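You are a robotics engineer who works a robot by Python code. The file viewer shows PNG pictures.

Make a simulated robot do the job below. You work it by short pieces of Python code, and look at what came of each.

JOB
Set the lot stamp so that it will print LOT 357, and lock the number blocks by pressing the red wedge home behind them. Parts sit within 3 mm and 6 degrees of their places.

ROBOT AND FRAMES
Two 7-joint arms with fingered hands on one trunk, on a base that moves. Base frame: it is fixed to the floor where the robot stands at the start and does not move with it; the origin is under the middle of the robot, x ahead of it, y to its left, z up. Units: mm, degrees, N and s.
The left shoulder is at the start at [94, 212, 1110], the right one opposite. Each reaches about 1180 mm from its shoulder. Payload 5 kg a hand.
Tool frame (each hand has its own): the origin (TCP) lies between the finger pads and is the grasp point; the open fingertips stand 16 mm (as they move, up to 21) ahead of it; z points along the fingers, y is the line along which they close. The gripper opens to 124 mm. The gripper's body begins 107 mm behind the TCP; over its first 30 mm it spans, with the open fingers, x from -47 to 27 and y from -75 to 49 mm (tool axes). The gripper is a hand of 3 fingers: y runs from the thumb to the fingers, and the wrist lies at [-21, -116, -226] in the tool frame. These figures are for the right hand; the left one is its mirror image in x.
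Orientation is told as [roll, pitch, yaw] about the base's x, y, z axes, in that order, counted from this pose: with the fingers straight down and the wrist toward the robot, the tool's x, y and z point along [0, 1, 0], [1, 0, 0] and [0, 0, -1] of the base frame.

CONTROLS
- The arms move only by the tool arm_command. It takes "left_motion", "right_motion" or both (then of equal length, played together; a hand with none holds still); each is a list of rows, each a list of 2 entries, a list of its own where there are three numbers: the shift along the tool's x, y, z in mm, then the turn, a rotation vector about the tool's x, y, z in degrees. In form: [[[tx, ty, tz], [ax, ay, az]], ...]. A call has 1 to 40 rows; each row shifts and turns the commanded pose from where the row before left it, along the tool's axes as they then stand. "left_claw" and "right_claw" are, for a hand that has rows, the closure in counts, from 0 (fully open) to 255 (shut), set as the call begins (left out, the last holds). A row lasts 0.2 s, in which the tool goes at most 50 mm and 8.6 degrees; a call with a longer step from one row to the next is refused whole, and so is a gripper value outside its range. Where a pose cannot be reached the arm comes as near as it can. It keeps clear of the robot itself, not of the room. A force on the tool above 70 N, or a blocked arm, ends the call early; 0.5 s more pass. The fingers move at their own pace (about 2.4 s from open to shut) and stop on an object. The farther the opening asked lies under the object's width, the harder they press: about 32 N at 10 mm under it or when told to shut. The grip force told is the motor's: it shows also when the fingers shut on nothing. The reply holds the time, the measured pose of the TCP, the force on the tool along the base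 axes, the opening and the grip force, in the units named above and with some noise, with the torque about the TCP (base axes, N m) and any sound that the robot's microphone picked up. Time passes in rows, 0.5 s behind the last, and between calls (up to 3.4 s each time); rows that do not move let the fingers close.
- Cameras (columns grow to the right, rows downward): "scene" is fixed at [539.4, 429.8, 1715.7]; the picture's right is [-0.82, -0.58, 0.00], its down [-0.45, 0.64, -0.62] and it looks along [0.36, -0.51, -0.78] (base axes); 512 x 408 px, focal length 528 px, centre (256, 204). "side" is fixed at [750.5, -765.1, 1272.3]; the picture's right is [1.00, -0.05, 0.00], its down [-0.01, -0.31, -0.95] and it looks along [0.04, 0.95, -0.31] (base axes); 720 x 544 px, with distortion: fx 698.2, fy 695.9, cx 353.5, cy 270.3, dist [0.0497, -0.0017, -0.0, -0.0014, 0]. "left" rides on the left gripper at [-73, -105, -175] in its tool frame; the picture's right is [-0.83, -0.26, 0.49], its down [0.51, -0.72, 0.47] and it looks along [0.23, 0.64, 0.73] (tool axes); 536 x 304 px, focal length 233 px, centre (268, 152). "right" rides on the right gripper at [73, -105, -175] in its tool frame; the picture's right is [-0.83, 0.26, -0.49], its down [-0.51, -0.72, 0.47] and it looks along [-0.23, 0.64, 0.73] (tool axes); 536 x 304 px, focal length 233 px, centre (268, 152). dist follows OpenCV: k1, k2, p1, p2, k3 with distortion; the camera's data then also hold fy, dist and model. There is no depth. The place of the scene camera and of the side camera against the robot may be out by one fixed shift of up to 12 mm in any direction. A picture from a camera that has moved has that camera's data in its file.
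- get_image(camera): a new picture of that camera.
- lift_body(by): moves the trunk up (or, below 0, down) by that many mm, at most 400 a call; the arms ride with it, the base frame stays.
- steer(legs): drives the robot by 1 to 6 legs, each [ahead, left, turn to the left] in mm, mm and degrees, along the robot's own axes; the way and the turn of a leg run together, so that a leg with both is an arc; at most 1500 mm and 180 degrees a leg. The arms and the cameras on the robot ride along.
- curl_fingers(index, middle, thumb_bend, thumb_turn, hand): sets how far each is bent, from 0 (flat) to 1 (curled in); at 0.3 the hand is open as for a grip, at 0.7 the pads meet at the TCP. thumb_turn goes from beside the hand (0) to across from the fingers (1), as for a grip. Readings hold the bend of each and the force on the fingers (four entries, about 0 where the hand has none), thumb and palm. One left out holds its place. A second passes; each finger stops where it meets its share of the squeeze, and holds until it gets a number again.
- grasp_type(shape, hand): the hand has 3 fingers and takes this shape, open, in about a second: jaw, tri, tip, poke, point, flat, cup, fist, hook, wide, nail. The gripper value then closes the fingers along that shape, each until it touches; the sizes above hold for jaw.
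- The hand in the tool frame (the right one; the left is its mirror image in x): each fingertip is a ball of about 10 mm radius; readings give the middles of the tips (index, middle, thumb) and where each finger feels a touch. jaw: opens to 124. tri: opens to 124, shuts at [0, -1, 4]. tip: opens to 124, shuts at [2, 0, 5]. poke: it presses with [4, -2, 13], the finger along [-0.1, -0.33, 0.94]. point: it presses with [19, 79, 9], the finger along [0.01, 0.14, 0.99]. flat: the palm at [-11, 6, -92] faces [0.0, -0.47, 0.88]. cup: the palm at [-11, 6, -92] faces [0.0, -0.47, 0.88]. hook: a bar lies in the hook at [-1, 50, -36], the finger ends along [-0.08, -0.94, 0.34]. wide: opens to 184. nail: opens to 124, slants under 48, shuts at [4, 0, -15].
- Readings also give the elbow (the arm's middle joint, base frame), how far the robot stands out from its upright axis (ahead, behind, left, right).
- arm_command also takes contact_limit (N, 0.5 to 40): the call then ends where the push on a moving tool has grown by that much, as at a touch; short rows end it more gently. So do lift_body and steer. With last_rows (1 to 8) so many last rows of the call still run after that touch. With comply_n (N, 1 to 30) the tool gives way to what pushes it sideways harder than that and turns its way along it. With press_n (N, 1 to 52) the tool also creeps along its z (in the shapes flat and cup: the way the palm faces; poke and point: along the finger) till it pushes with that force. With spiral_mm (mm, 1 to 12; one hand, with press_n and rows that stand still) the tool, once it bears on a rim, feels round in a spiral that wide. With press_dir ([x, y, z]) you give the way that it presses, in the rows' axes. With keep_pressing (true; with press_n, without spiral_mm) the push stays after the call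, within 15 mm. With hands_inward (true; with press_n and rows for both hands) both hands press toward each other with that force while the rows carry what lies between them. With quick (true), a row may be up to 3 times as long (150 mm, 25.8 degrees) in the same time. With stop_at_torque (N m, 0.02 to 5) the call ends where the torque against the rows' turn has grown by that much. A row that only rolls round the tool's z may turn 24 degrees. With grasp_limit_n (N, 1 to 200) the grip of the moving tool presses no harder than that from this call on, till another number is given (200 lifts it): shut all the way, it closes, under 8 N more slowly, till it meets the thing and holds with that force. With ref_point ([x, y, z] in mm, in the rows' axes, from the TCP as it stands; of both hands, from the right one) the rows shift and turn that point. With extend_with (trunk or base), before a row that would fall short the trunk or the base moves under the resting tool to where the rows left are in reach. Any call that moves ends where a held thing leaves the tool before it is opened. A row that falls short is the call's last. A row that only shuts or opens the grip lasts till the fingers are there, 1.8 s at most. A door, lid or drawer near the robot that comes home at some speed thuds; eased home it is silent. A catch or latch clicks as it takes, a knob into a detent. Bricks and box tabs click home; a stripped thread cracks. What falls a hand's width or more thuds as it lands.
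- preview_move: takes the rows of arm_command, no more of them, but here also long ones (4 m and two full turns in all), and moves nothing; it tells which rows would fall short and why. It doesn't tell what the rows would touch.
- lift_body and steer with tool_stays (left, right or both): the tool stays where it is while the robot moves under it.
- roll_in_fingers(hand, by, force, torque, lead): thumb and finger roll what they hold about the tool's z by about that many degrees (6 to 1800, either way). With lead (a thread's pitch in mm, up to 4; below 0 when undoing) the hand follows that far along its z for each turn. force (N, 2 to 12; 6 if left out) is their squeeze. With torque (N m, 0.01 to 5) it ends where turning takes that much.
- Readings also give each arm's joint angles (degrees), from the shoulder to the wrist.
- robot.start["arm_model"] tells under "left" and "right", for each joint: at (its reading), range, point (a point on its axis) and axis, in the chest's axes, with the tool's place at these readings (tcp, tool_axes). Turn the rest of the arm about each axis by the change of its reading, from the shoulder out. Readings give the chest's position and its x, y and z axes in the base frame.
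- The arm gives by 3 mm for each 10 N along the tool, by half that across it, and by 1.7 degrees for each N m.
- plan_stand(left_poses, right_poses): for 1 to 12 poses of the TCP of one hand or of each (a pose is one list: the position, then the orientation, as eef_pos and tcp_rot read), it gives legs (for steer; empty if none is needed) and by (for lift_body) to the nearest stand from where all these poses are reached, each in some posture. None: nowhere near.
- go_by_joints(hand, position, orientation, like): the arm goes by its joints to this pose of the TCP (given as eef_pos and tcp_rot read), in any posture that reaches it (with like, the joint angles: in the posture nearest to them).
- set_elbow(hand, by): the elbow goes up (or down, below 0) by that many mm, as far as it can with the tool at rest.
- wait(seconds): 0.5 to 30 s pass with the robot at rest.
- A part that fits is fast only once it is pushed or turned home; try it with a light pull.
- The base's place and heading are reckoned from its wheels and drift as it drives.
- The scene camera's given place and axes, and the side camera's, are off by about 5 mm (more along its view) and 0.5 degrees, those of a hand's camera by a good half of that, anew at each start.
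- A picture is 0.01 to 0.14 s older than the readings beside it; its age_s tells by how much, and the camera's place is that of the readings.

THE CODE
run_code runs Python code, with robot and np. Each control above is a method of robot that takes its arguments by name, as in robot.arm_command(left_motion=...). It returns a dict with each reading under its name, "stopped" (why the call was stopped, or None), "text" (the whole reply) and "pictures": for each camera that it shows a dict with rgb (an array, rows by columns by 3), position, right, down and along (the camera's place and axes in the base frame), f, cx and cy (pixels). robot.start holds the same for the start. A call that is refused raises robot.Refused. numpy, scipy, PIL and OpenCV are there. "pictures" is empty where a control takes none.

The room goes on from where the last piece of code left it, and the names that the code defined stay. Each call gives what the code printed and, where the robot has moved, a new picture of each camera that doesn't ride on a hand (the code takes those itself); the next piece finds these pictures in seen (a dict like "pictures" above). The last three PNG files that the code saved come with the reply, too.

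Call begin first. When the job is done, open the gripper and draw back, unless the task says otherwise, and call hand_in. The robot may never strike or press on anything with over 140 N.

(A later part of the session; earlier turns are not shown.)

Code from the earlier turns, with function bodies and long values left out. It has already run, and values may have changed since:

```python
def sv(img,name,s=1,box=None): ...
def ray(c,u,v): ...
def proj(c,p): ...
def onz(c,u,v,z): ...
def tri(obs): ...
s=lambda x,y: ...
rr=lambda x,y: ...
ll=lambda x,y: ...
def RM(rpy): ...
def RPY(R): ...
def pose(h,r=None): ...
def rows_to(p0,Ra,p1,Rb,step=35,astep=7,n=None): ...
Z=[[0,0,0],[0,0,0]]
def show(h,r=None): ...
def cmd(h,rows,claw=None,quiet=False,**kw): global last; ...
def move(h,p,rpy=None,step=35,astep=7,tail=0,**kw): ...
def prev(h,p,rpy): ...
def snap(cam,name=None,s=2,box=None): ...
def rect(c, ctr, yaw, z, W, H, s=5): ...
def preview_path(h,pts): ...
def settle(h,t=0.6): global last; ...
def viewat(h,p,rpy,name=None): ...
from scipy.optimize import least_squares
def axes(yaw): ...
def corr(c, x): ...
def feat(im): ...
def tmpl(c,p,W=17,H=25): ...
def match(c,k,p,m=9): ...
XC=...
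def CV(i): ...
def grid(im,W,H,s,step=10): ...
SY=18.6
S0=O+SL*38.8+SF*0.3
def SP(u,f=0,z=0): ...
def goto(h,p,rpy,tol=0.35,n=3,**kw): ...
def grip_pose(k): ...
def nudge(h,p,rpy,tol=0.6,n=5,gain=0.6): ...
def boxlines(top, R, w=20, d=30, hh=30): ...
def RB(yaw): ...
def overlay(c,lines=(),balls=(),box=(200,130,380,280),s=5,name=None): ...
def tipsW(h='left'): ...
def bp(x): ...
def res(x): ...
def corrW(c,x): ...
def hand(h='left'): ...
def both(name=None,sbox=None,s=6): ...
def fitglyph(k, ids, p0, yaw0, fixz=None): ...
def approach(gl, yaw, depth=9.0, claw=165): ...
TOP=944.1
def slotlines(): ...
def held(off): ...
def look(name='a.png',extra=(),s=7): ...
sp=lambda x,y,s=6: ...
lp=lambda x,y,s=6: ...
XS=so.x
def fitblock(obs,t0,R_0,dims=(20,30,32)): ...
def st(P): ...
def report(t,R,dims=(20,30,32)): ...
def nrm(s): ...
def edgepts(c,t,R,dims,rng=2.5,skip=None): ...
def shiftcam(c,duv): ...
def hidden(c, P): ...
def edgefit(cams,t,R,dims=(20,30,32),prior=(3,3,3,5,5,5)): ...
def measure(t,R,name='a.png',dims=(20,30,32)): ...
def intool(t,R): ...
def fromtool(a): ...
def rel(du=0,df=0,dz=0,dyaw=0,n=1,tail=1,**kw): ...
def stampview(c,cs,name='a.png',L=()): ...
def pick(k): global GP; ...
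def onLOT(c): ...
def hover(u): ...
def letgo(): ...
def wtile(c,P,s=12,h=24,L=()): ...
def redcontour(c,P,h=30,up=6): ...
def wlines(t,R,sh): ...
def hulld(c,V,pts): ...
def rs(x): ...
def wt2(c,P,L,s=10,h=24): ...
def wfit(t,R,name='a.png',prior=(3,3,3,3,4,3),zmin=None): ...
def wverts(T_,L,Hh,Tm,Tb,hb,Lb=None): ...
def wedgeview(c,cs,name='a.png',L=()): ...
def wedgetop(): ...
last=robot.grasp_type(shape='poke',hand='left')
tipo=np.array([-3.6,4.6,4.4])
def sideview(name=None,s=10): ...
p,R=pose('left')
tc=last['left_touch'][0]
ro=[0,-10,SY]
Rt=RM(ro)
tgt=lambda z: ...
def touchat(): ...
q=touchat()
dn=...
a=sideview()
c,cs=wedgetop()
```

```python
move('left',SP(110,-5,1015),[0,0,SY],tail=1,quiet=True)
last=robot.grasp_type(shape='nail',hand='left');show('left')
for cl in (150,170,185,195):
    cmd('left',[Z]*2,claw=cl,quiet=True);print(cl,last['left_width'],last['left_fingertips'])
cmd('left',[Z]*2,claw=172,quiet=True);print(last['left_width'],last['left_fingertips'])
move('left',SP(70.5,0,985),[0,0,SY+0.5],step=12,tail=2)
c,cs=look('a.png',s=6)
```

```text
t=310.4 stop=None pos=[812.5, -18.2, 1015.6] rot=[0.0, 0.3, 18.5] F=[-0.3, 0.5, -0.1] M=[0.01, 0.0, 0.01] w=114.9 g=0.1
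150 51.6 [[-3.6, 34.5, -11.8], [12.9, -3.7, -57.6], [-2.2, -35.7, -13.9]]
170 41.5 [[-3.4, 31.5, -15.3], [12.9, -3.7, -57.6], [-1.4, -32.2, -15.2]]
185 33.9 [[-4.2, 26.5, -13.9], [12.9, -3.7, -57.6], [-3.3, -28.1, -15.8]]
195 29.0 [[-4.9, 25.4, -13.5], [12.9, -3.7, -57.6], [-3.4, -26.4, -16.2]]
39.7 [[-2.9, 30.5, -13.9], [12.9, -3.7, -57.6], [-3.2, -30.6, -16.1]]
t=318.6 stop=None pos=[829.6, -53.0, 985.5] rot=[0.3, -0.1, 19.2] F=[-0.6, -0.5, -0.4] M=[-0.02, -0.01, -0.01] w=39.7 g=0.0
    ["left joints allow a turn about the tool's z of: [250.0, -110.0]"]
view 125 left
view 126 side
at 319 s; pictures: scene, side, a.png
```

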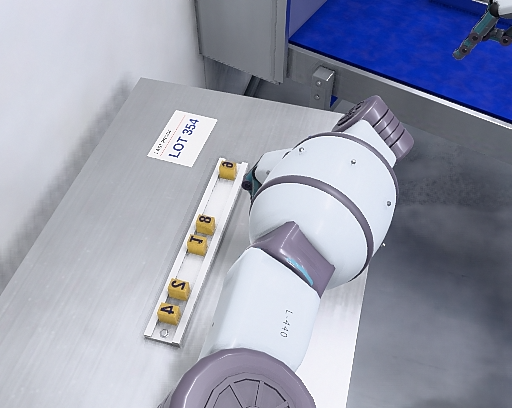

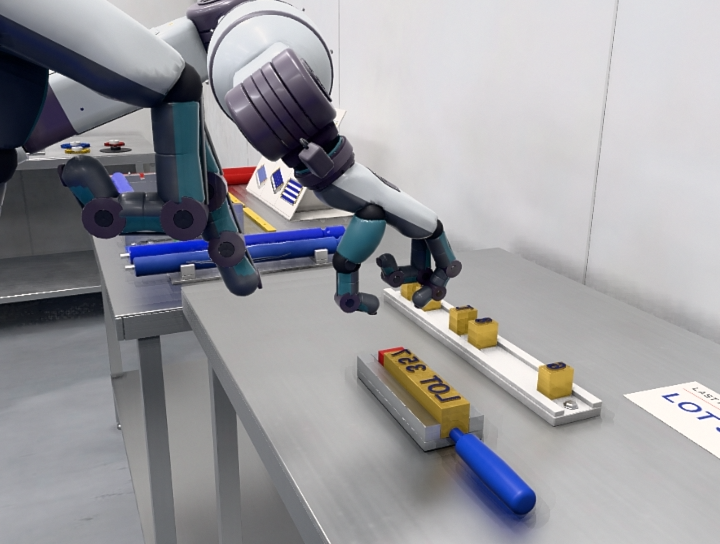

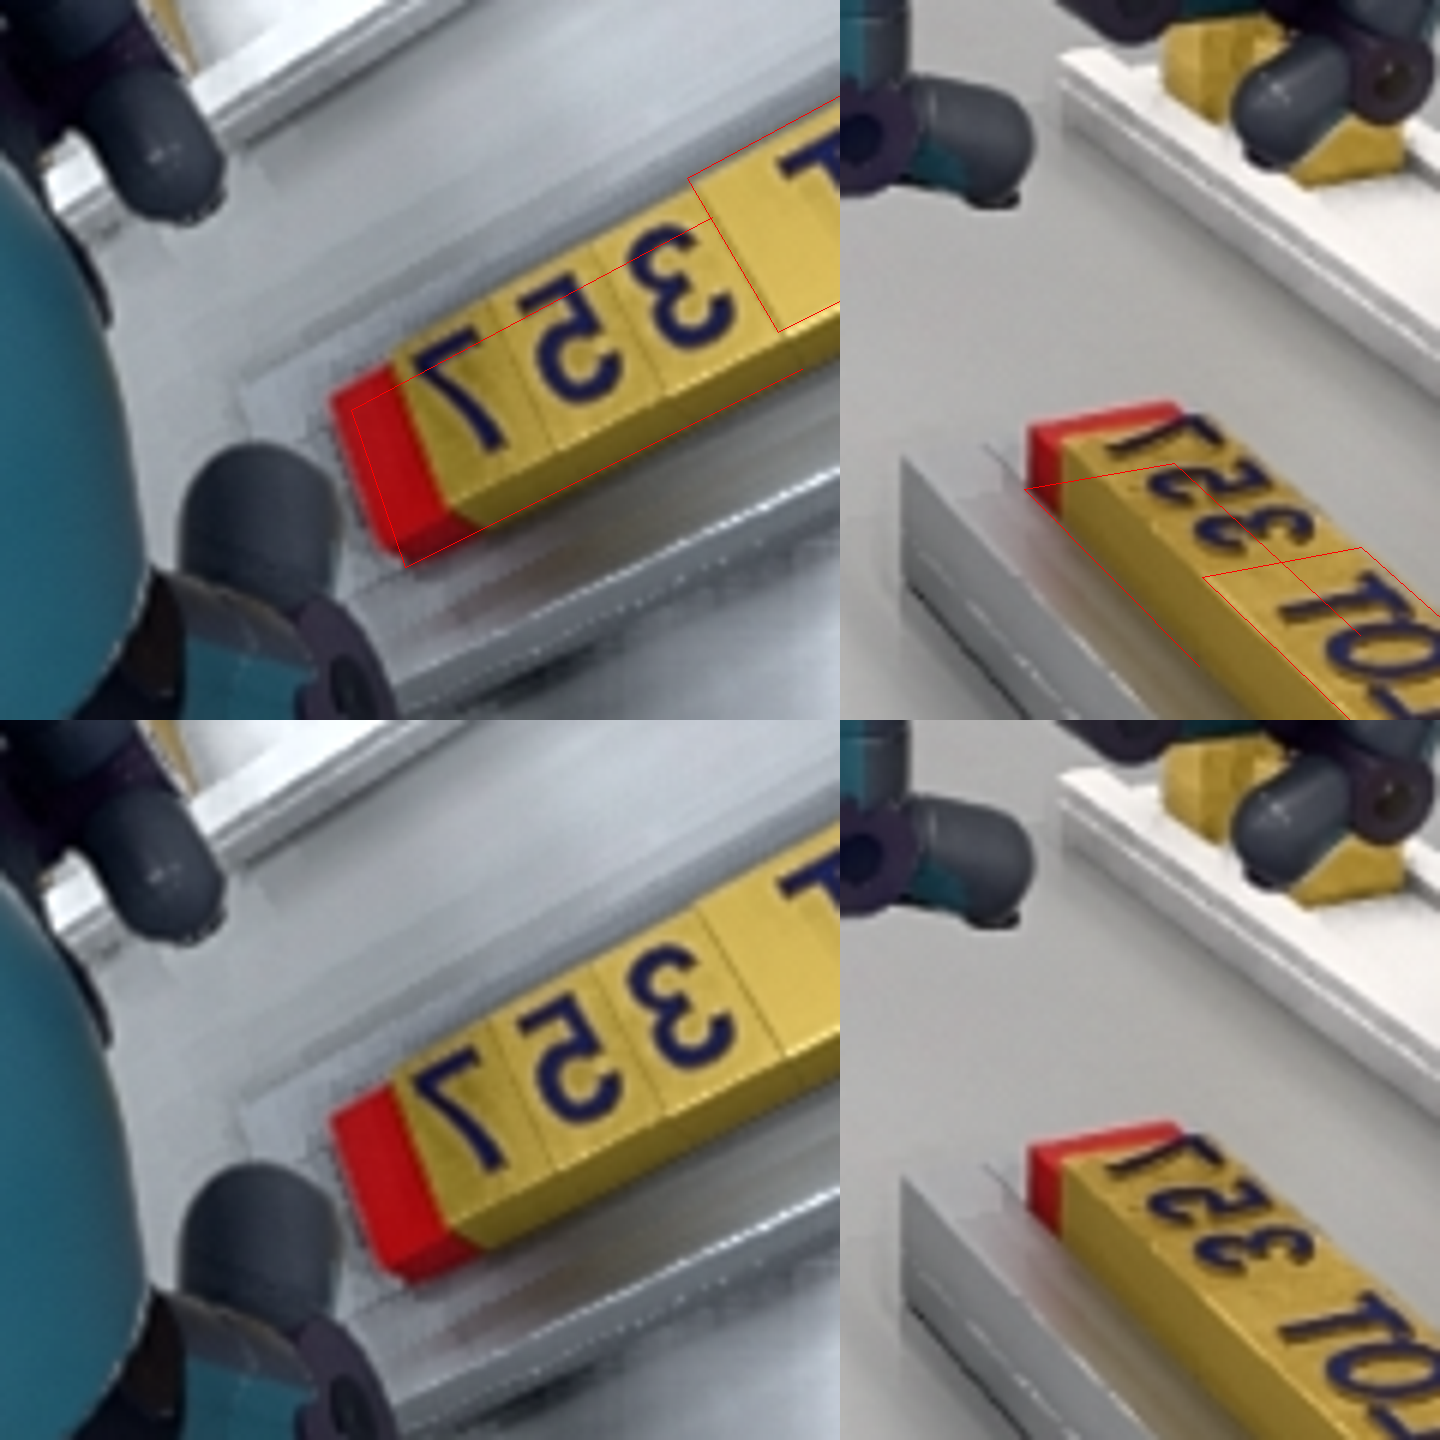

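```python
move('left',SP(73,0,945),[0,0,SY+0.5],step=5,tail=1,contact_limit=3)
if not last['stopped']:
    nudge('left',SP(73,0,945),[0,0,SY+0.5],n=2)
    rel(dz=-18,n=18,contact_limit=2.5);hand()
print(st(pose('left')[0]),[st(q) for q in tipsW()])
a=sideview();c=corr(snap('left'),XC)
sv(np.hstack([a,overlay(c,box=(215,150,305,240),s=8)]),'a.png')
```

```text
t=320.9 stop=None pos=[828.8, -50.0, 947.3] rot=[-0.3, -0.4, 19.2] F=[-0.8, 0.3, 0.0] M=[-0.04, 0.05, 0.0] w=39.7 g=0.1
    ["left joints allow a turn about the tool's z of: [250.0, -110.0]"]
err(tool) [-0.1  0.4  1.1] [0.0, 0.3, 19.0] [-0.6, 0.1, 0.2] 1
t=326.1 stop=None pos=[829.2, -50.4, 926.4] rot=[0.1, 0.4, 19.1] F=[0.0, 0.0, 0.8] M=[0.02, -0.02, 0.0] w=39.7 g=0.0
    ["left joints allow a turn about the tool's z of: [250.0, -110.0]"]
  w 39.7 tips [[-2.9, 30.5, -13.9], [-3.2, -30.6, -16.1]] ff [0.0, 0.0, 0.0, 0.1, 0.0, 0.0] touch None
[ 72.9   0.4 926.4] [array([ 70.2,  31. , 940.1]), array([ 69.4, -30.1, 942.7])]
view 127 side
view 128 left
at 326 s; pictures: scene, side, a.png
```

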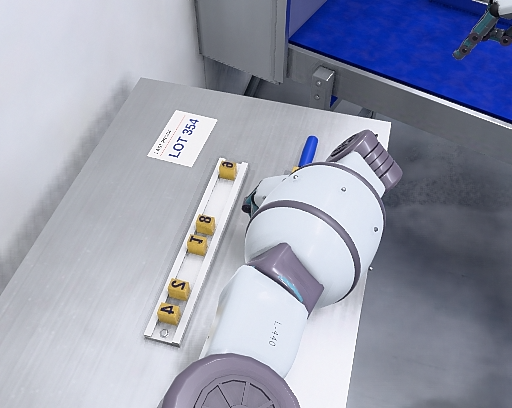

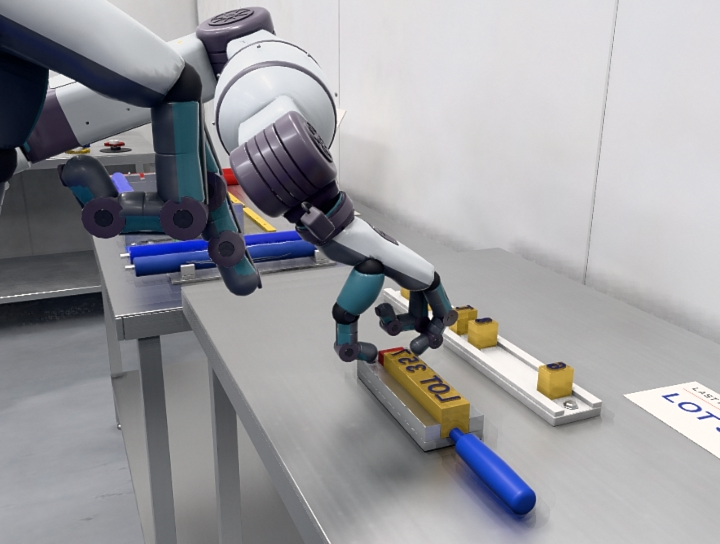

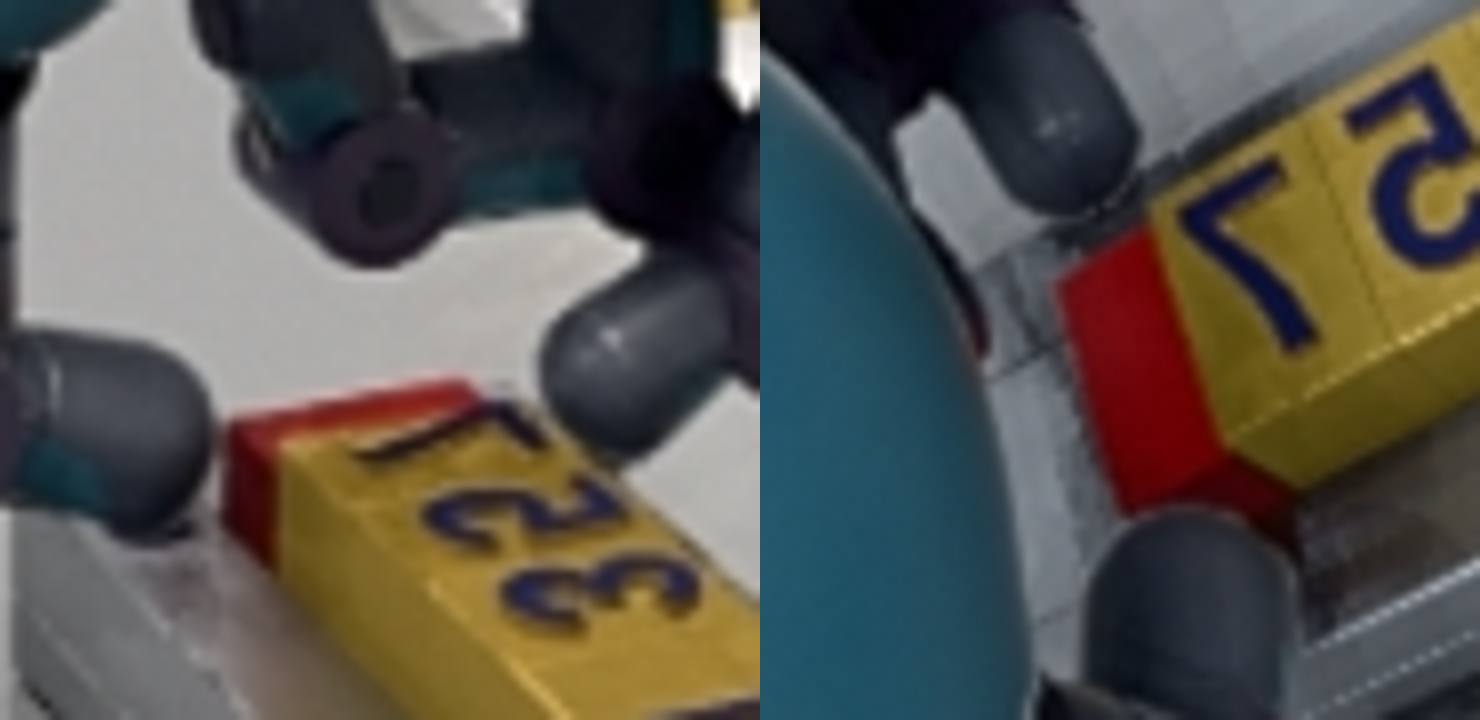

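```python
rel(du=-1,dz=-5,n=8,contact_limit=2.5);hand()
cmd('left',[Z]*6,claw=255,grasp_limit_n=7);hand()
p,R=pose('left');print([st(p+R@np.array(q)) for q in last['left_touch'] if q])
ims=[sideview(s=8)]
settle('left');show('left')
rel(dz=6,n=10,contact_limit=3);hand()
settle('left');show('left');hand()
ims.append(sideview(s=8))
sv(np.hstack(ims),'a.png')
```

```text
t=328.3 stop=stopped in row 9 (left hand): the force on the tool changed by as much as was asked; the commanded pose now lies on the row's line, as far along as the tool got pos=[829.1, -51.4, 925.0] rot=[0.1, 0.4, 19.1] F=[0.2, 0.0, 1.0] M=[0.01, -0.01, -0.01] w=40.5 g=0.0
    ["left joints allow a turn about the tool's z of: [250.0, -80.0]", "stopped in row 9 (left hand): the force on the tool changed by as much as was asked; the commanded pose now lies on the row's line, as far along as the tool got"]
  w 40.5 tips [[-3.6, 30.6, -15.0], [-3.2, -30.6, -16.1]] ff [0.7, 0.1, 0.0, 0.0, 0.0, 0.1] touch [[-8.2, 25.1, -4.4], None, None]
t=330.6 stop=None pos=[829.4, -51.1, 924.8] rot=[0.1, 0.4, 19.3] F=[1.0, 1.0, 0.3] M=[-0.03, 0.0, 0.03] w=24.8 g=6.8
    ["left joints allow a turn about the tool's z of: [250.0, -80.0]"]
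  w 24.8 tips [[-5.2, 22.4, -13.4], [-2.7, -24.1, -16.5]] ff [6.8, 0.0, 0.1, 0.0, 5.6, 0.0] touch [[-5.4, 14.4, -14.1], None, [-2.7, -15.8, -16.6]]
[array([ 66.9,  14.9, 938.8]), array([ 69.2, -15.3, 941.5])]
view 129 side
t=331.2 stop=None pos=[829.4, -51.1, 924.8] rot=[0.1, 0.4, 19.3] F=[1.0, 0.8, -0.7] M=[-0.02, 0.04, 0.05] w=24.8 g=6.8
t=333.6 stop=None pos=[828.6, -52.0, 929.8] rot=[0.1, 0.1, 19.2] F=[-0.8, -0.1, -1.5] M=[0.02, -0.01, 0.01] w=24.7 g=7.0
    ["left joints allow a turn about the tool's z of: [250.0, -110.0]", 'heard: pop']
  w 24.7 tips [[-4.9, 21.4, -14.7], [-3.0, -23.2, -15.6]] ff [6.1, 0.1, 0.1, 0.0, 6.3, 0.1] touch [[-5.2, 13.7, -13.8], None, [-2.9, -15.6, -15.5]]
t=334.2 stop=None pos=[828.7, -51.9, 929.7] rot=[0.1, 0.1, 19.2] F=[-0.4, 0.2, -0.6] M=[0.04, -0.01, 0.01] w=24.7 g=7.0
  w 24.7 tips [[-4.9, 21.4, -14.7], [-3.0, -23.2, -15.6]] ff [6.2, 0.0, 0.1, 0.0, 6.2, 0.0] touch [[-5.0, 14.0, -13.9], None, [-3.8, -16.2, -16.5]]
view 130 side
at 334 s; pictures: scene, side, a.png
```

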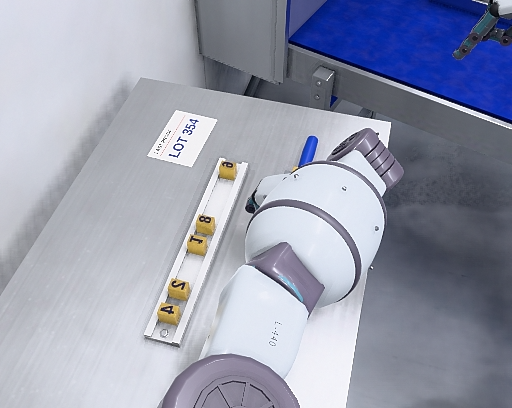

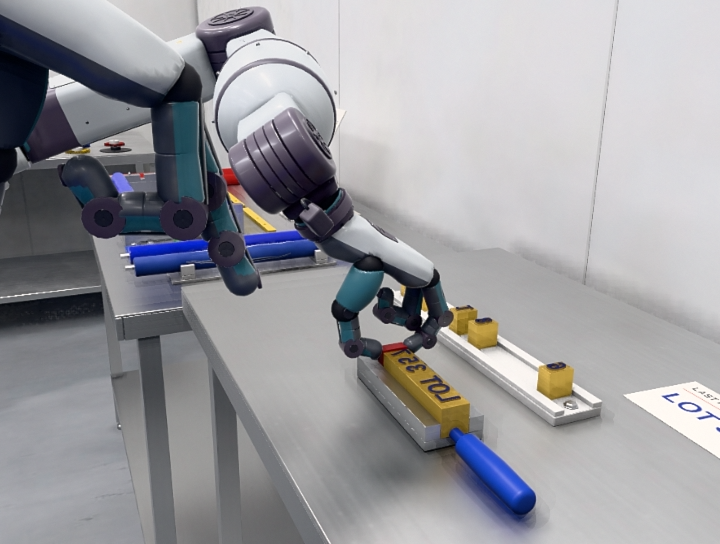

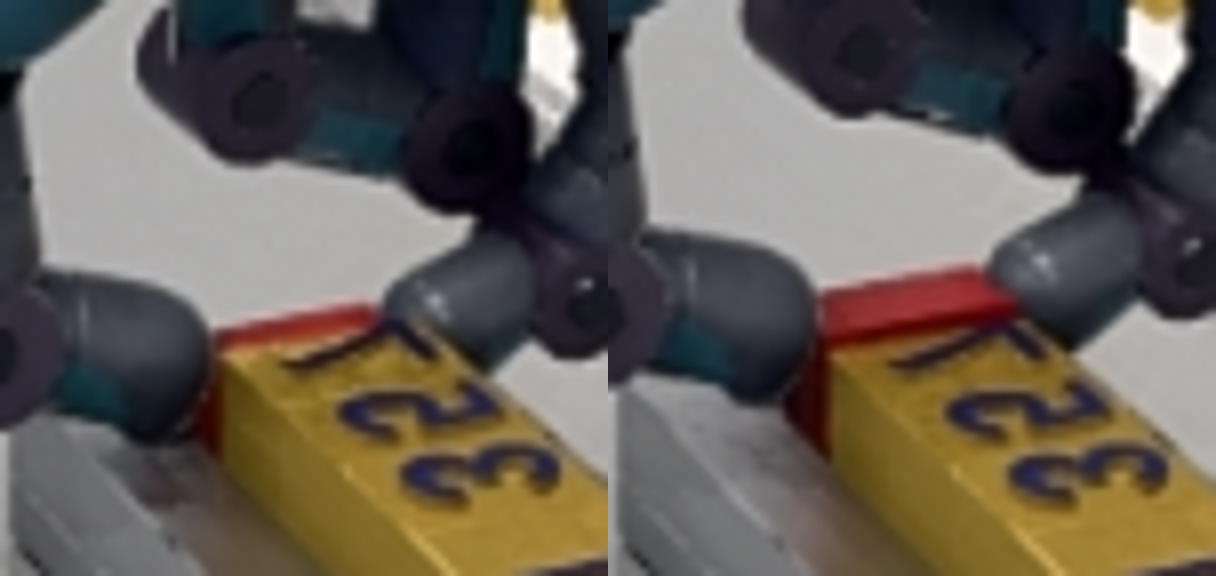

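```python
rel(dz=-8,n=12,contact_limit=3);hand()
ims=[sideview(s=8)]
cmd('left',[Z]*3,claw=168);hand()
rel(dz=8,n=4);rel(dz=50,n=6)
move('left',SP(125,-15,1000),[0,0,SY],tail=2,step=20,astep=4);settle('left')
c,cs=wedgetop()
ims.append(sideview(s=8))
sv(np.hstack(ims),'b.png');wedgeview(c,cs)
```

```text
t=337.4 stop=stopped in row 13 (left hand): the force on the tool changed by as much as was asked; the commanded pose now lies on the row's line, as far along as the tool got pos=[827.9, -50.4, 923.2] rot=[0.1, 0.1, 19.2] F=[0.8, -0.4, 0.4] M=[-0.02, -0.02, -0.02] w=24.6 g=7.4
    ["left joints allow a turn about the tool's z of: [250.0, -80.0]", "stopped in row 13 (left hand): the force on the tool changed by as much as was asked; the commanded pose now lies on the row's line, as far along as the tool got"]
  w 24.6 tips [[-4.1, 21.4, -13.8], [-2.3, -23.2, -16.4]] ff [8.1, 0.1, 0.1, 0.0, 6.0, 0.0] touch [[-5.7, 14.8, -12.6], None, [-2.9, -16.7, -16.0]]
view 131 side
t=339.5 stop=None pos=[828.4, -49.0, 924.0] rot=[0.0, 0.0, 19.2] F=[0.4, 0.1, 1.7] M=[-0.01, -0.05, 0.02] w=44.0 g=0.1
    ["left joints allow a turn about the tool's z of: [250.0, -80.0]"]
  w 44.0 tips [[-3.1, 32.4, -13.9], [-1.8, -32.9, -14.8]] ff [2.0, 0.0, 0.1, 0.0, 0.1, 0.0] touch [[-7.8, 28.3, -4.2], None, None]
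t=340.8 stop=None pos=[826.8, -50.5, 929.5] rot=[0.1, 0.1, 19.2] F=[-0.3, 0.4, 0.1] M=[-0.01, -0.04, 0.0] w=42.3 g=0.2
    ["left joints allow a turn about the tool's z of: [250.0, -110.0]"]
t=342.3 stop=None pos=[825.9, -49.4, 982.0] rot=[0.1, 0.1, 19.1] F=[0.1, -0.3, 1.3] M=[0.04, -0.03, 0.0] w=42.3 g=0.0
    ["left joints allow a turn about the tool's z of: [250.0, -110.0]"]
t=343.6 stop=None pos=[800.1, -6.7, 1001.6] rot=[0.1, 0.3, 18.7] F=[0.4, 0.1, 0.2] M=[0.01, 0.0, 0.03] w=42.3 g=0.2
    ["left joints allow a turn about the tool's z of: [250.0, -100.0]"]
view 132 left
view 133 side
wedge top z 941.13 [941.  941.  941.  941.1 941.2 941.3 941.3]
view 134 side
at 344 s; pictures: scene, side, b.png, a.png
```

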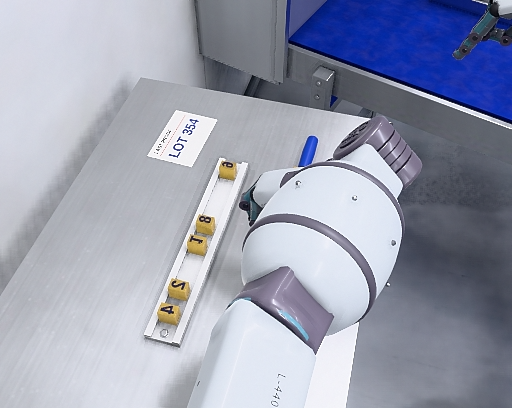

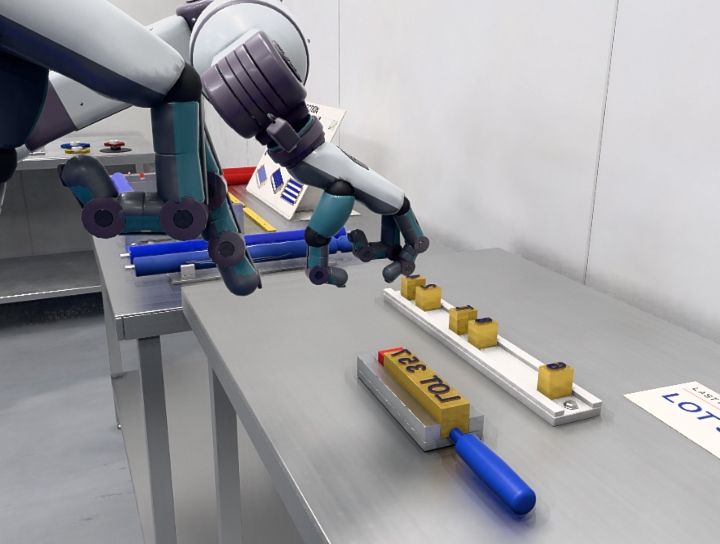

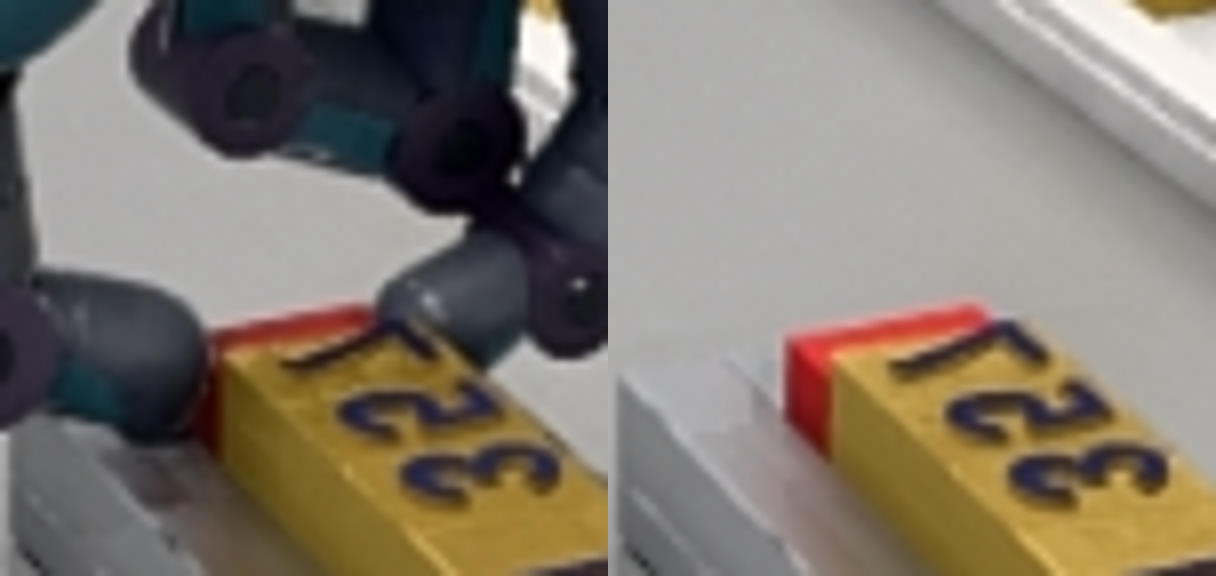

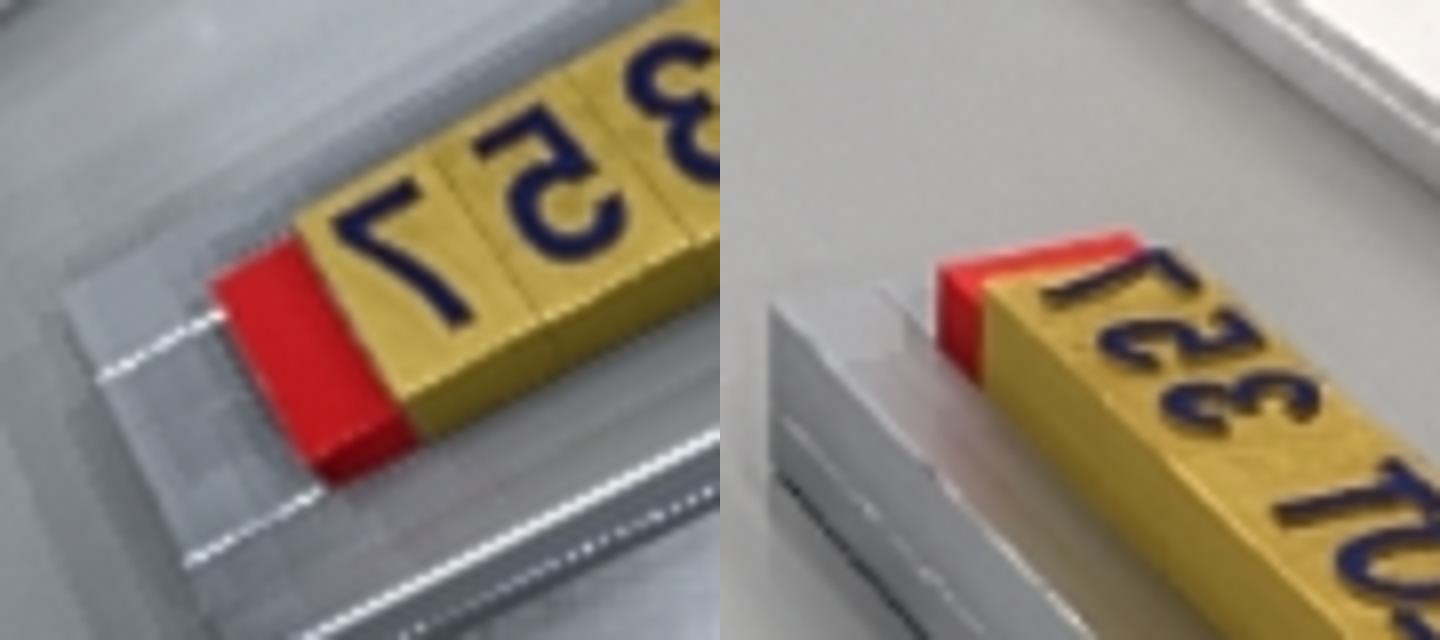

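```python
move('left',SP(110,-10,1015),[0,0,SY],tail=1,quiet=True)
last=robot.grasp_type(shape='poke',hand='left');show('left');print(last['left_fingertips'])
move('left',tgt(985),ro,step=15,astep=4,tail=1,quiet=True)
move('left',tgt(960),ro,step=5,tail=1,contact_limit=4)
nudge('left',tgt(960),ro,n=2)
rel(dz=-16,n=18,contact_limit=3);hand()
q=touchat()
if q is not None and 63<q[0]<74 and abs(q[1])<7:
    dn=(pose('left')[1].T@np.array([0,0,-1.])).tolist()
    cmd('left',[Z]*10,press_n=20,press_dir=dn);hand();touchat()
a=sideview()
rel(dz=36,n=8)
move('left',SP(125,-15,995),[0,0,SY],tail=2,step=20,astep=4);settle('left');show('left')
c,cs=wedgetop()
sv(np.hstack([a,sideview()]),'b.png');wedgeview(c,cs)
```

```text
t=346.8 stop=None pos=[808.0, -20.5, 1012.3] rot=[-0.3, -0.4, 18.6] F=[-0.9, 0.0, 0.4] M=[0.01, -0.01, -0.02] w=0.0 g=0.0
[[-6.0, -5.7, 0.9], [13.0, -4.3, -50.9], [-22.9, 5.7, -43.8]]
t=349.8 stop=None pos=[821.1, -50.3, 962.7] rot=[0.1, -10.0, 18.6] F=[0.5, -0.7, 0.1] M=[-0.02, 0.01, 0.03] w=0.0 g=0.1
    ["left joints allow a turn about the tool's z of: [260.0, -70.0]"]
err(tool) [-1.3 -2.2 -1.1] [0.1, -9.9, 18.6] [0.7, -0.6, 0.4] 1
t=354.9 stop=stopped in row 16 (left hand): the force on the tool changed by as much as was asked; the commanded pose now lies on the row's line, as far along as the tool got pos=[821.8, -50.1, 951.8] rot=[0.1, -10.0, 18.6] F=[1.3, 0.8, 2.5] M=[-0.02, 0.03, 0.0] w=0.0 g=0.0
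    ["left joints allow a turn about the tool's z of: [260.0, -70.0]", 'heard: snap', "stopped in row 16 (left hand): the force on the tool changed by as much as was asked; the commanded pose now lies on the row's line, as far along as the tool got"]
  w 0.0 tips [[-5.6, -7.7, 1.0], [-23.3, 5.1, -42.6]] ff [1.9, 0.0, 0.0, 0.0, 0.1, 0.0] touch [[-9.7, -3.9, 12.4], None, None]
touch at [ 65.8  -8.2 938.9]
view 135 side
t=356.9 stop=None pos=[821.6, -52.0, 986.3] rot=[0.1, -9.9, 18.6] F=[0.5, -0.1, -0.5] M=[0.02, -0.01, 0.04] w=0.0 g=0.0
    ["left joints allow a turn about the tool's z of: [260.0, -90.0]"]
t=358.2 stop=None pos=[796.9, -5.0, 996.3] rot=[0.3, -0.3, 18.5] F=[0.0, -0.3, 0.5] M=[0.05, 0.0, 0.01] w=0.0 g=0.1
    ["left joints allow a turn about the tool's z of: [260.0, -100.0]"]
t=358.8 stop=None pos=[797.0, -4.9, 996.1] rot=[0.3, -0.3, 18.5] F=[-0.2, 0.5, 0.2] M=[-0.01, 0.0, 0.0] w=0.0 g=0.0
view 136 left
view 137 side
wedge top z 941.59 [941.5 941.5 941.6 941.6 941.6 941.7 941.6]
view 138 side
at 359 s; pictures: scene, side, b.png, a.png
```

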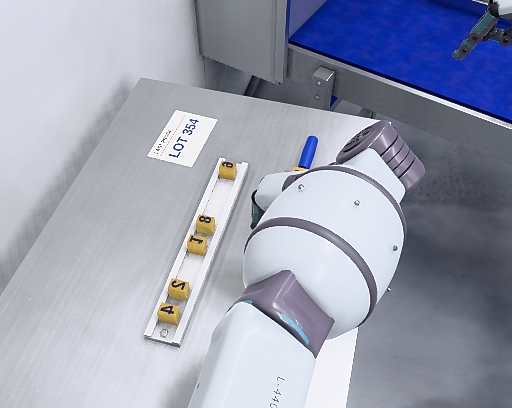

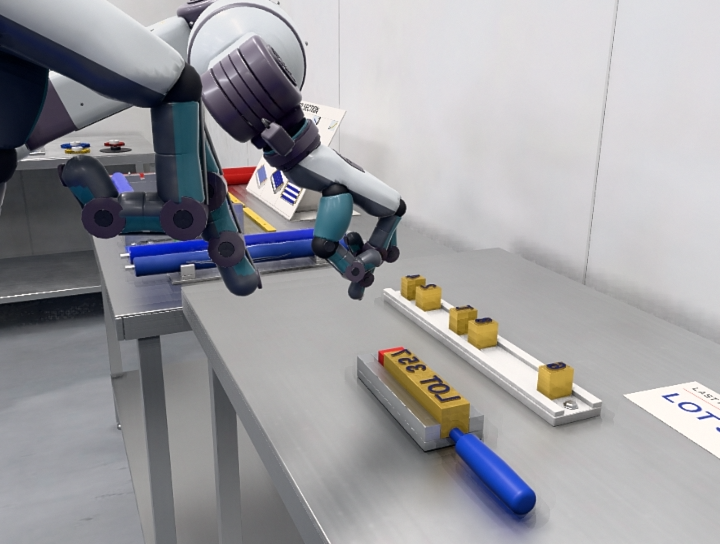

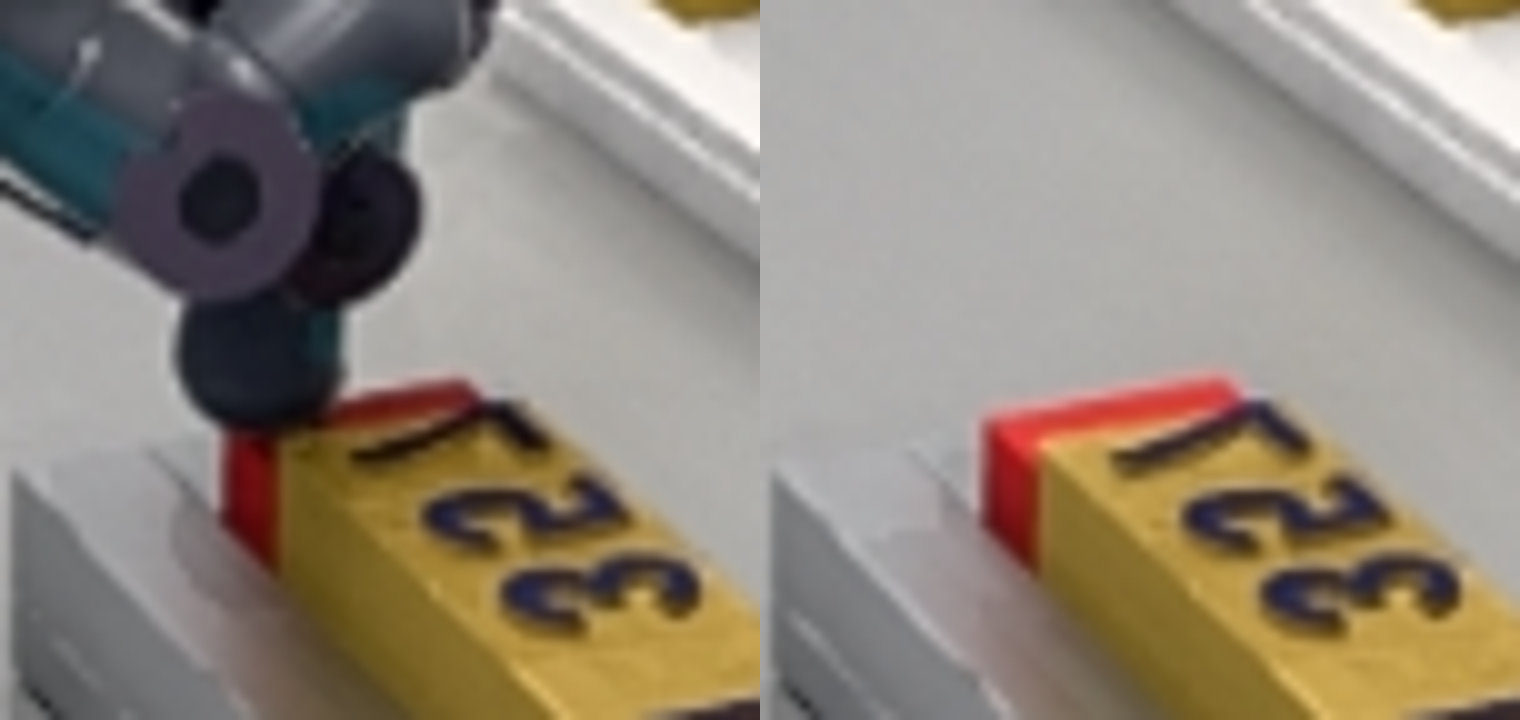

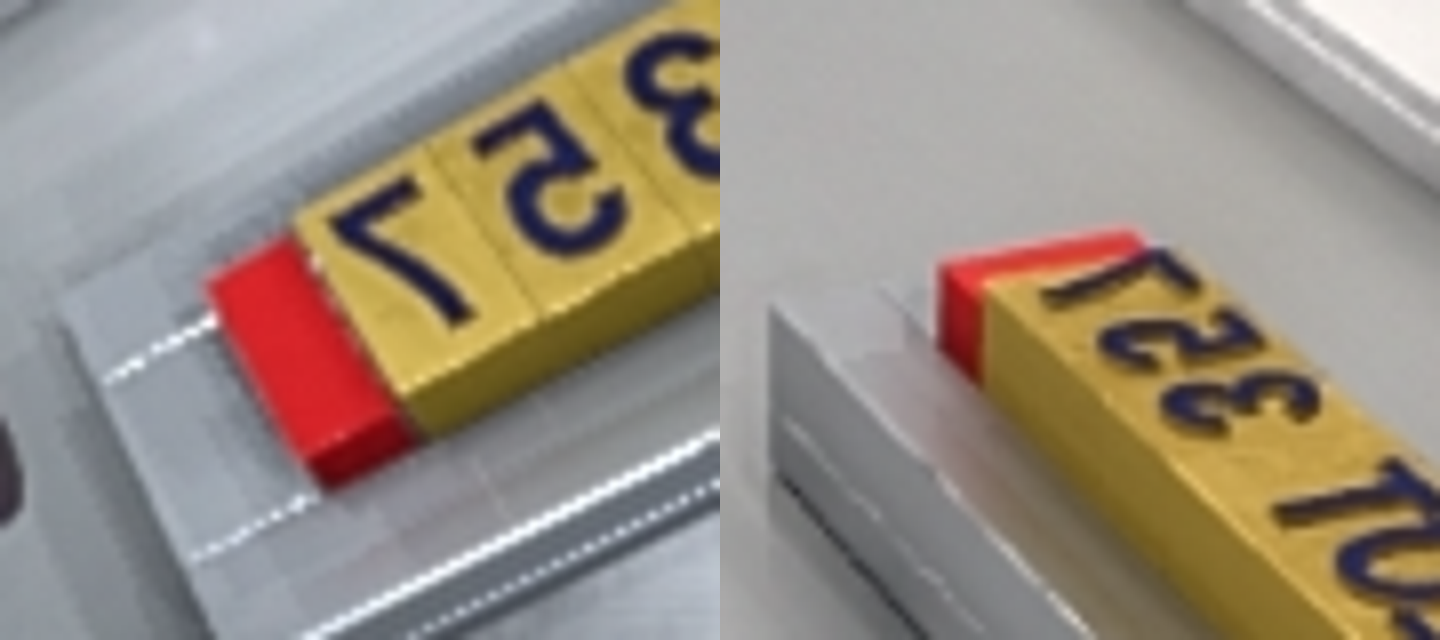

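```python
tipo=np.array(last['left_fingertips'][0]);print(tipo)
tgt=lambda z:SP(72,-3.5,z)-Rt@tipo
move('left',tgt(985),ro,step=15,astep=4,tail=1,quiet=True)
move('left',tgt(960),ro,step=5,tail=1,contact_limit=4)
nudge('left',tgt(960),ro,n=2)
rel(dz=-16,n=18,contact_limit=3);hand()
q=touchat()
if q is not None and 63<q[0]<74 and abs(q[1])<7:
    dn=(pose('left')[1].T@np.array([0,0,-1.])).tolist()
    cmd('left',[Z]*10,press_n=20,press_dir=dn);hand();touchat()
a=sideview()
rel(dz=36,n=8)
move('left',SP(100,-25,1020),[0,0,SY],tail=2,step=20,astep=4);settle('left');show('left')
c,cs=wedgetop()
sv(np.hstack([a,sideview()]),'b.png')
im=rect(c,SP(5,0,0),SY,945,200,70,6);sv(np.vstack([im,im[:,::-1]]),'a.png')
```

```text
[-5.8 -8.5 -0.7]
t=361.7 stop=None pos=[830.1, -42.0, 962.1] rot=[0.1, -10.0, 18.6] F=[0.0, -0.1, -0.6] M=[0.01, 0.0, -0.03] w=0.0 g=0.1
    ["left joints allow a turn about the tool's z of: [260.0, -70.0]"]
err(tool) [ 0.2 -0.2 -0.4] [0.1, -10.0, 18.6] [0.2, 0.1, -0.5] 1
t=366.3 stop=stopped in row 14 (left hand): the force on the tool changed by as much as was asked; the commanded pose now lies on the row's line, as far along as the tool got pos=[830.8, -44.9, 953.9] rot=[-0.4, -10.1, 18.7] F=[-0.6, 0.0, 1.8] M=[-0.02, -0.02, -0.01] w=0.0 g=0.0
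    ["left joints allow a turn about the tool's z of: [260.0, -70.0]", "stopped in row 14 (left hand): the force on the tool changed by as much as was asked; the commanded pose now lies on the row's line, as far along as the tool got"]
  w 0.0 tips [[-6.1, -6.3, 0.5], [-21.1, 2.8, -41.7]] ff [1.8, 0.0, 0.0, 0.0, 0.0, 0.0] touch [[-10.1, -3.1, 12.5], None, None]
touch at [ 67.4   2.8 941.1]
t=368.8 stop=None pos=[833.9, -42.3, 950.8] rot=[-0.7, -10.5, 18.9] F=[7.2, 4.6, 19.2] M=[0.0, -0.16, 0.09] w=0.0 g=0.1
    ["left joints allow a turn about the tool's z of: [260.0, -70.0]"]
  w 0.0 tips [[-4.1, 2.8, 5.5], [-7.5, -3.7, -50.0]] ff [19.1, 0.0, 0.0, 0.0, 0.0, 0.0] touch [[-4.6, 2.2, 11.5], None, None]
touch at [ 74.3  11.7 939.9]
view 139 side
t=370.7 stop=None pos=[831.6, -44.6, 976.4] rot=[-0.2, -9.9, 18.6] F=[-0.8, -0.2, 0.9] M=[-0.02, -0.04, -0.01] w=0.0 g=0.0
    ["left joints allow a turn about the tool's z of: [260.0, -100.0]", 'heard: pop']
t=372.0 stop=None pos=[794.8, -35.5, 1020.1] rot=[0.0, -0.1, 18.6] F=[0.2, 0.0, 0.2] M=[0.02, -0.03, 0.01] w=0.0 g=0.1
    ["left joints allow a turn about the tool's z of: [250.0, -100.0]"]
t=372.6 stop=None pos=[794.7, -35.4, 1020.1] rot=[0.0, -0.1, 18.6] F=[0.7, 0.0, 0.3] M=[0.02, 0.0, 0.02] w=0.0 g=0.2
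view 140 left
view 141 side
wedge top z 942.86 [942.7 942.7 942.8 942.8 943.  943.1 942.9]
view 142 side
at 373 s; pictures: scene, side, b.png, a.png
```

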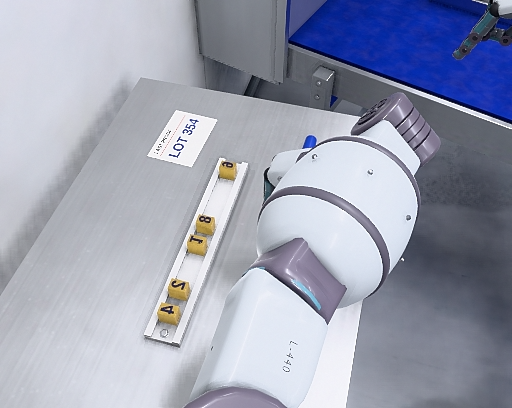

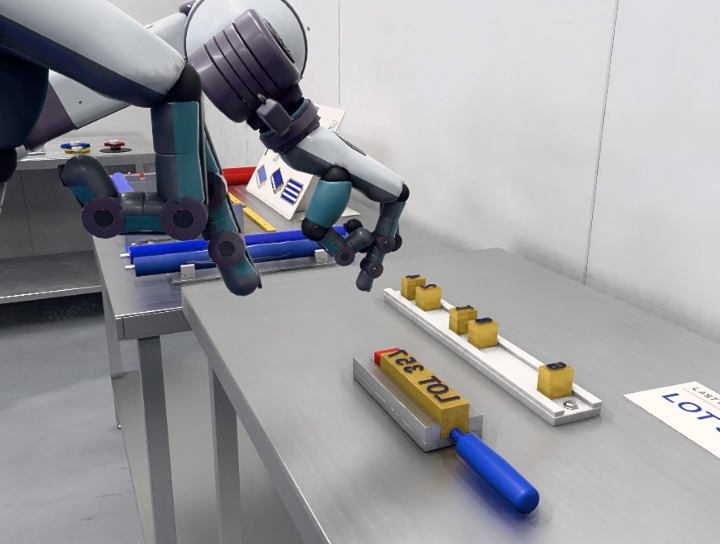

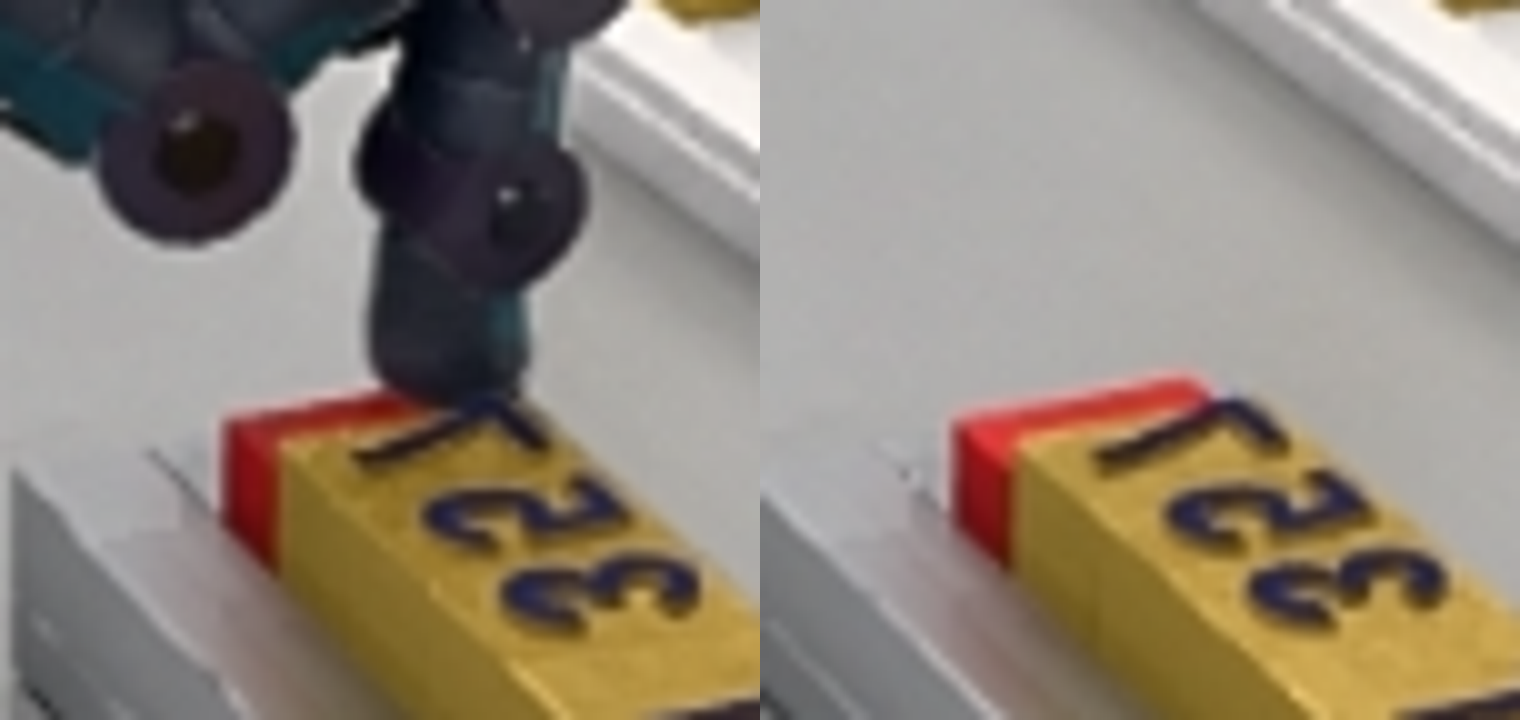

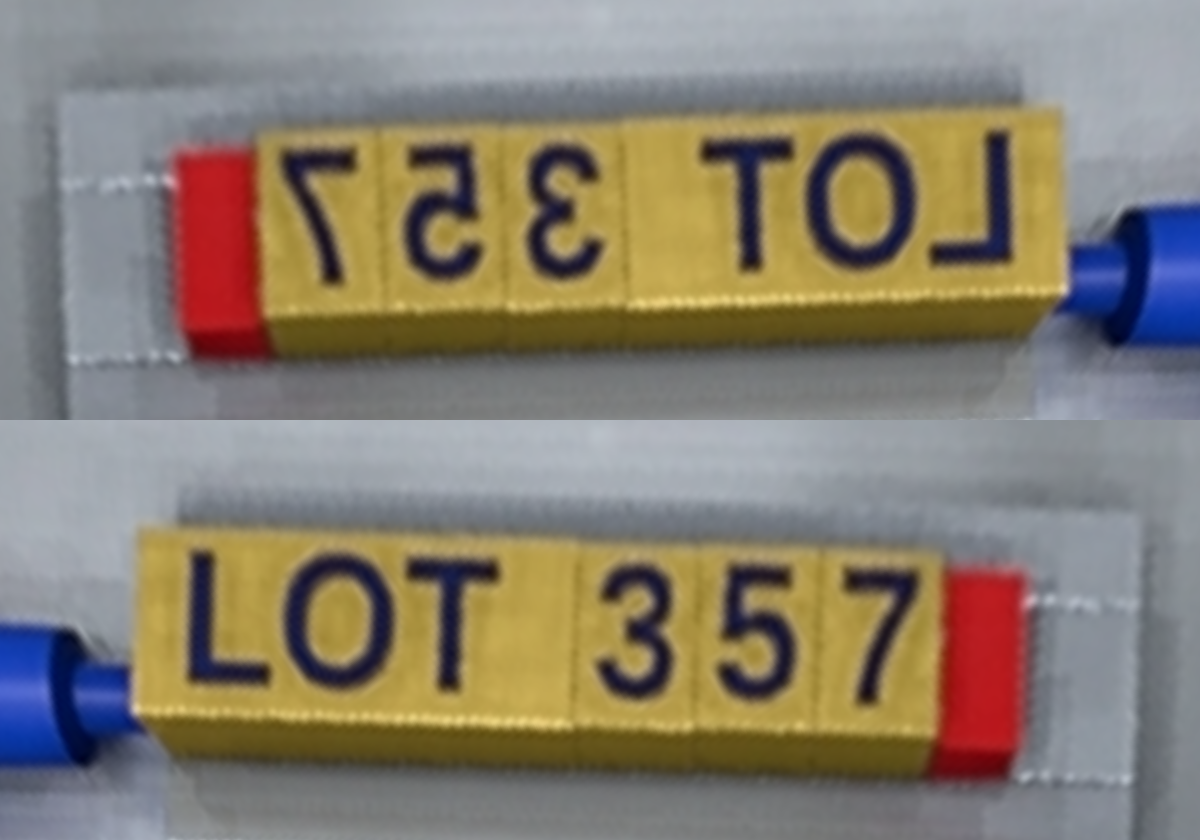

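```python
S0_orig,SY_orig=S0.copy(),SY
def stamppose():
    c=corr(snap('left'),XC);cs=corrW(snap('side'),XS)
    Lg=132.6;dims=(Lg,30.6,17.1);t0=SP(60-Lg/2,0,TOP);x=np.zeros(5)
    def bp(x): return t0+[x[0],x[1],0],RB(SY+x[2])
    for rng in (5,4,3,2,1.5,1.5):
        E=[(0,e) for e in edgepts(shiftcam(c,x[3:]),*bp(x),dims,rng,skip=hidden)]+[(1,e) for e in edgepts(cs,*bp(x),dims,rng,skip=hidden)]
        def rs(x):
            t,R=bp(x);cc=[shiftcam(c,x[3:]),shiftcam(cs,[.3,-.1])]
            return np.r_[[w*n@(proj(cc[k],t+R@P)[0]-uv) for k,(P,uv,n,w) in E],x[3:]*1.0]
        so=least_squares(rs,x,loss='cauchy',f_scale=max(.4,rng/3));x=so.x
    t,R=bp(x);print('fit',x.round(2).tolist(),len(E),np.median(np.abs(so.fun)).round(2))
    yaw=SY+x[2];s0=t+axes(yaw)[1]*(Lg/2-60);s0[2]=0
    stampview(shiftcam(c,x[3:]),cs,'a.png',boxlines(t,R,*dims))
    return s0,yaw
s0,yw=stamppose()
f0,l0=axes(SY_orig)
for u_ in (96,68,0,-72,-180):
    d=s0+axes(yw)[1]*u_-(S0_orig+l0*u_);print(u_,'moved along, across',round(d@l0,1),round(d@f0,1))
print(yw,last['left_fingertips'])
```

```text
view 143 left
view 144 side
fit [-2.21, -1.05, 1.83, 0.31, -0.27] 428 0.23
96 moved along, across -0.3 -5.7
68 moved along, across -0.3 -4.8
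0 moved along, across -0.3 -2.6
-72 moved along, across -0.3 -0.3
-180 moved along, across -0.2 3.1
20.427053178016436 [[-5.0, 1.1, 4.4], [13.0, -4.8, -55.9], [-7.5, -3.7, -50.0]]
at 373 s; pictures: a.png
```

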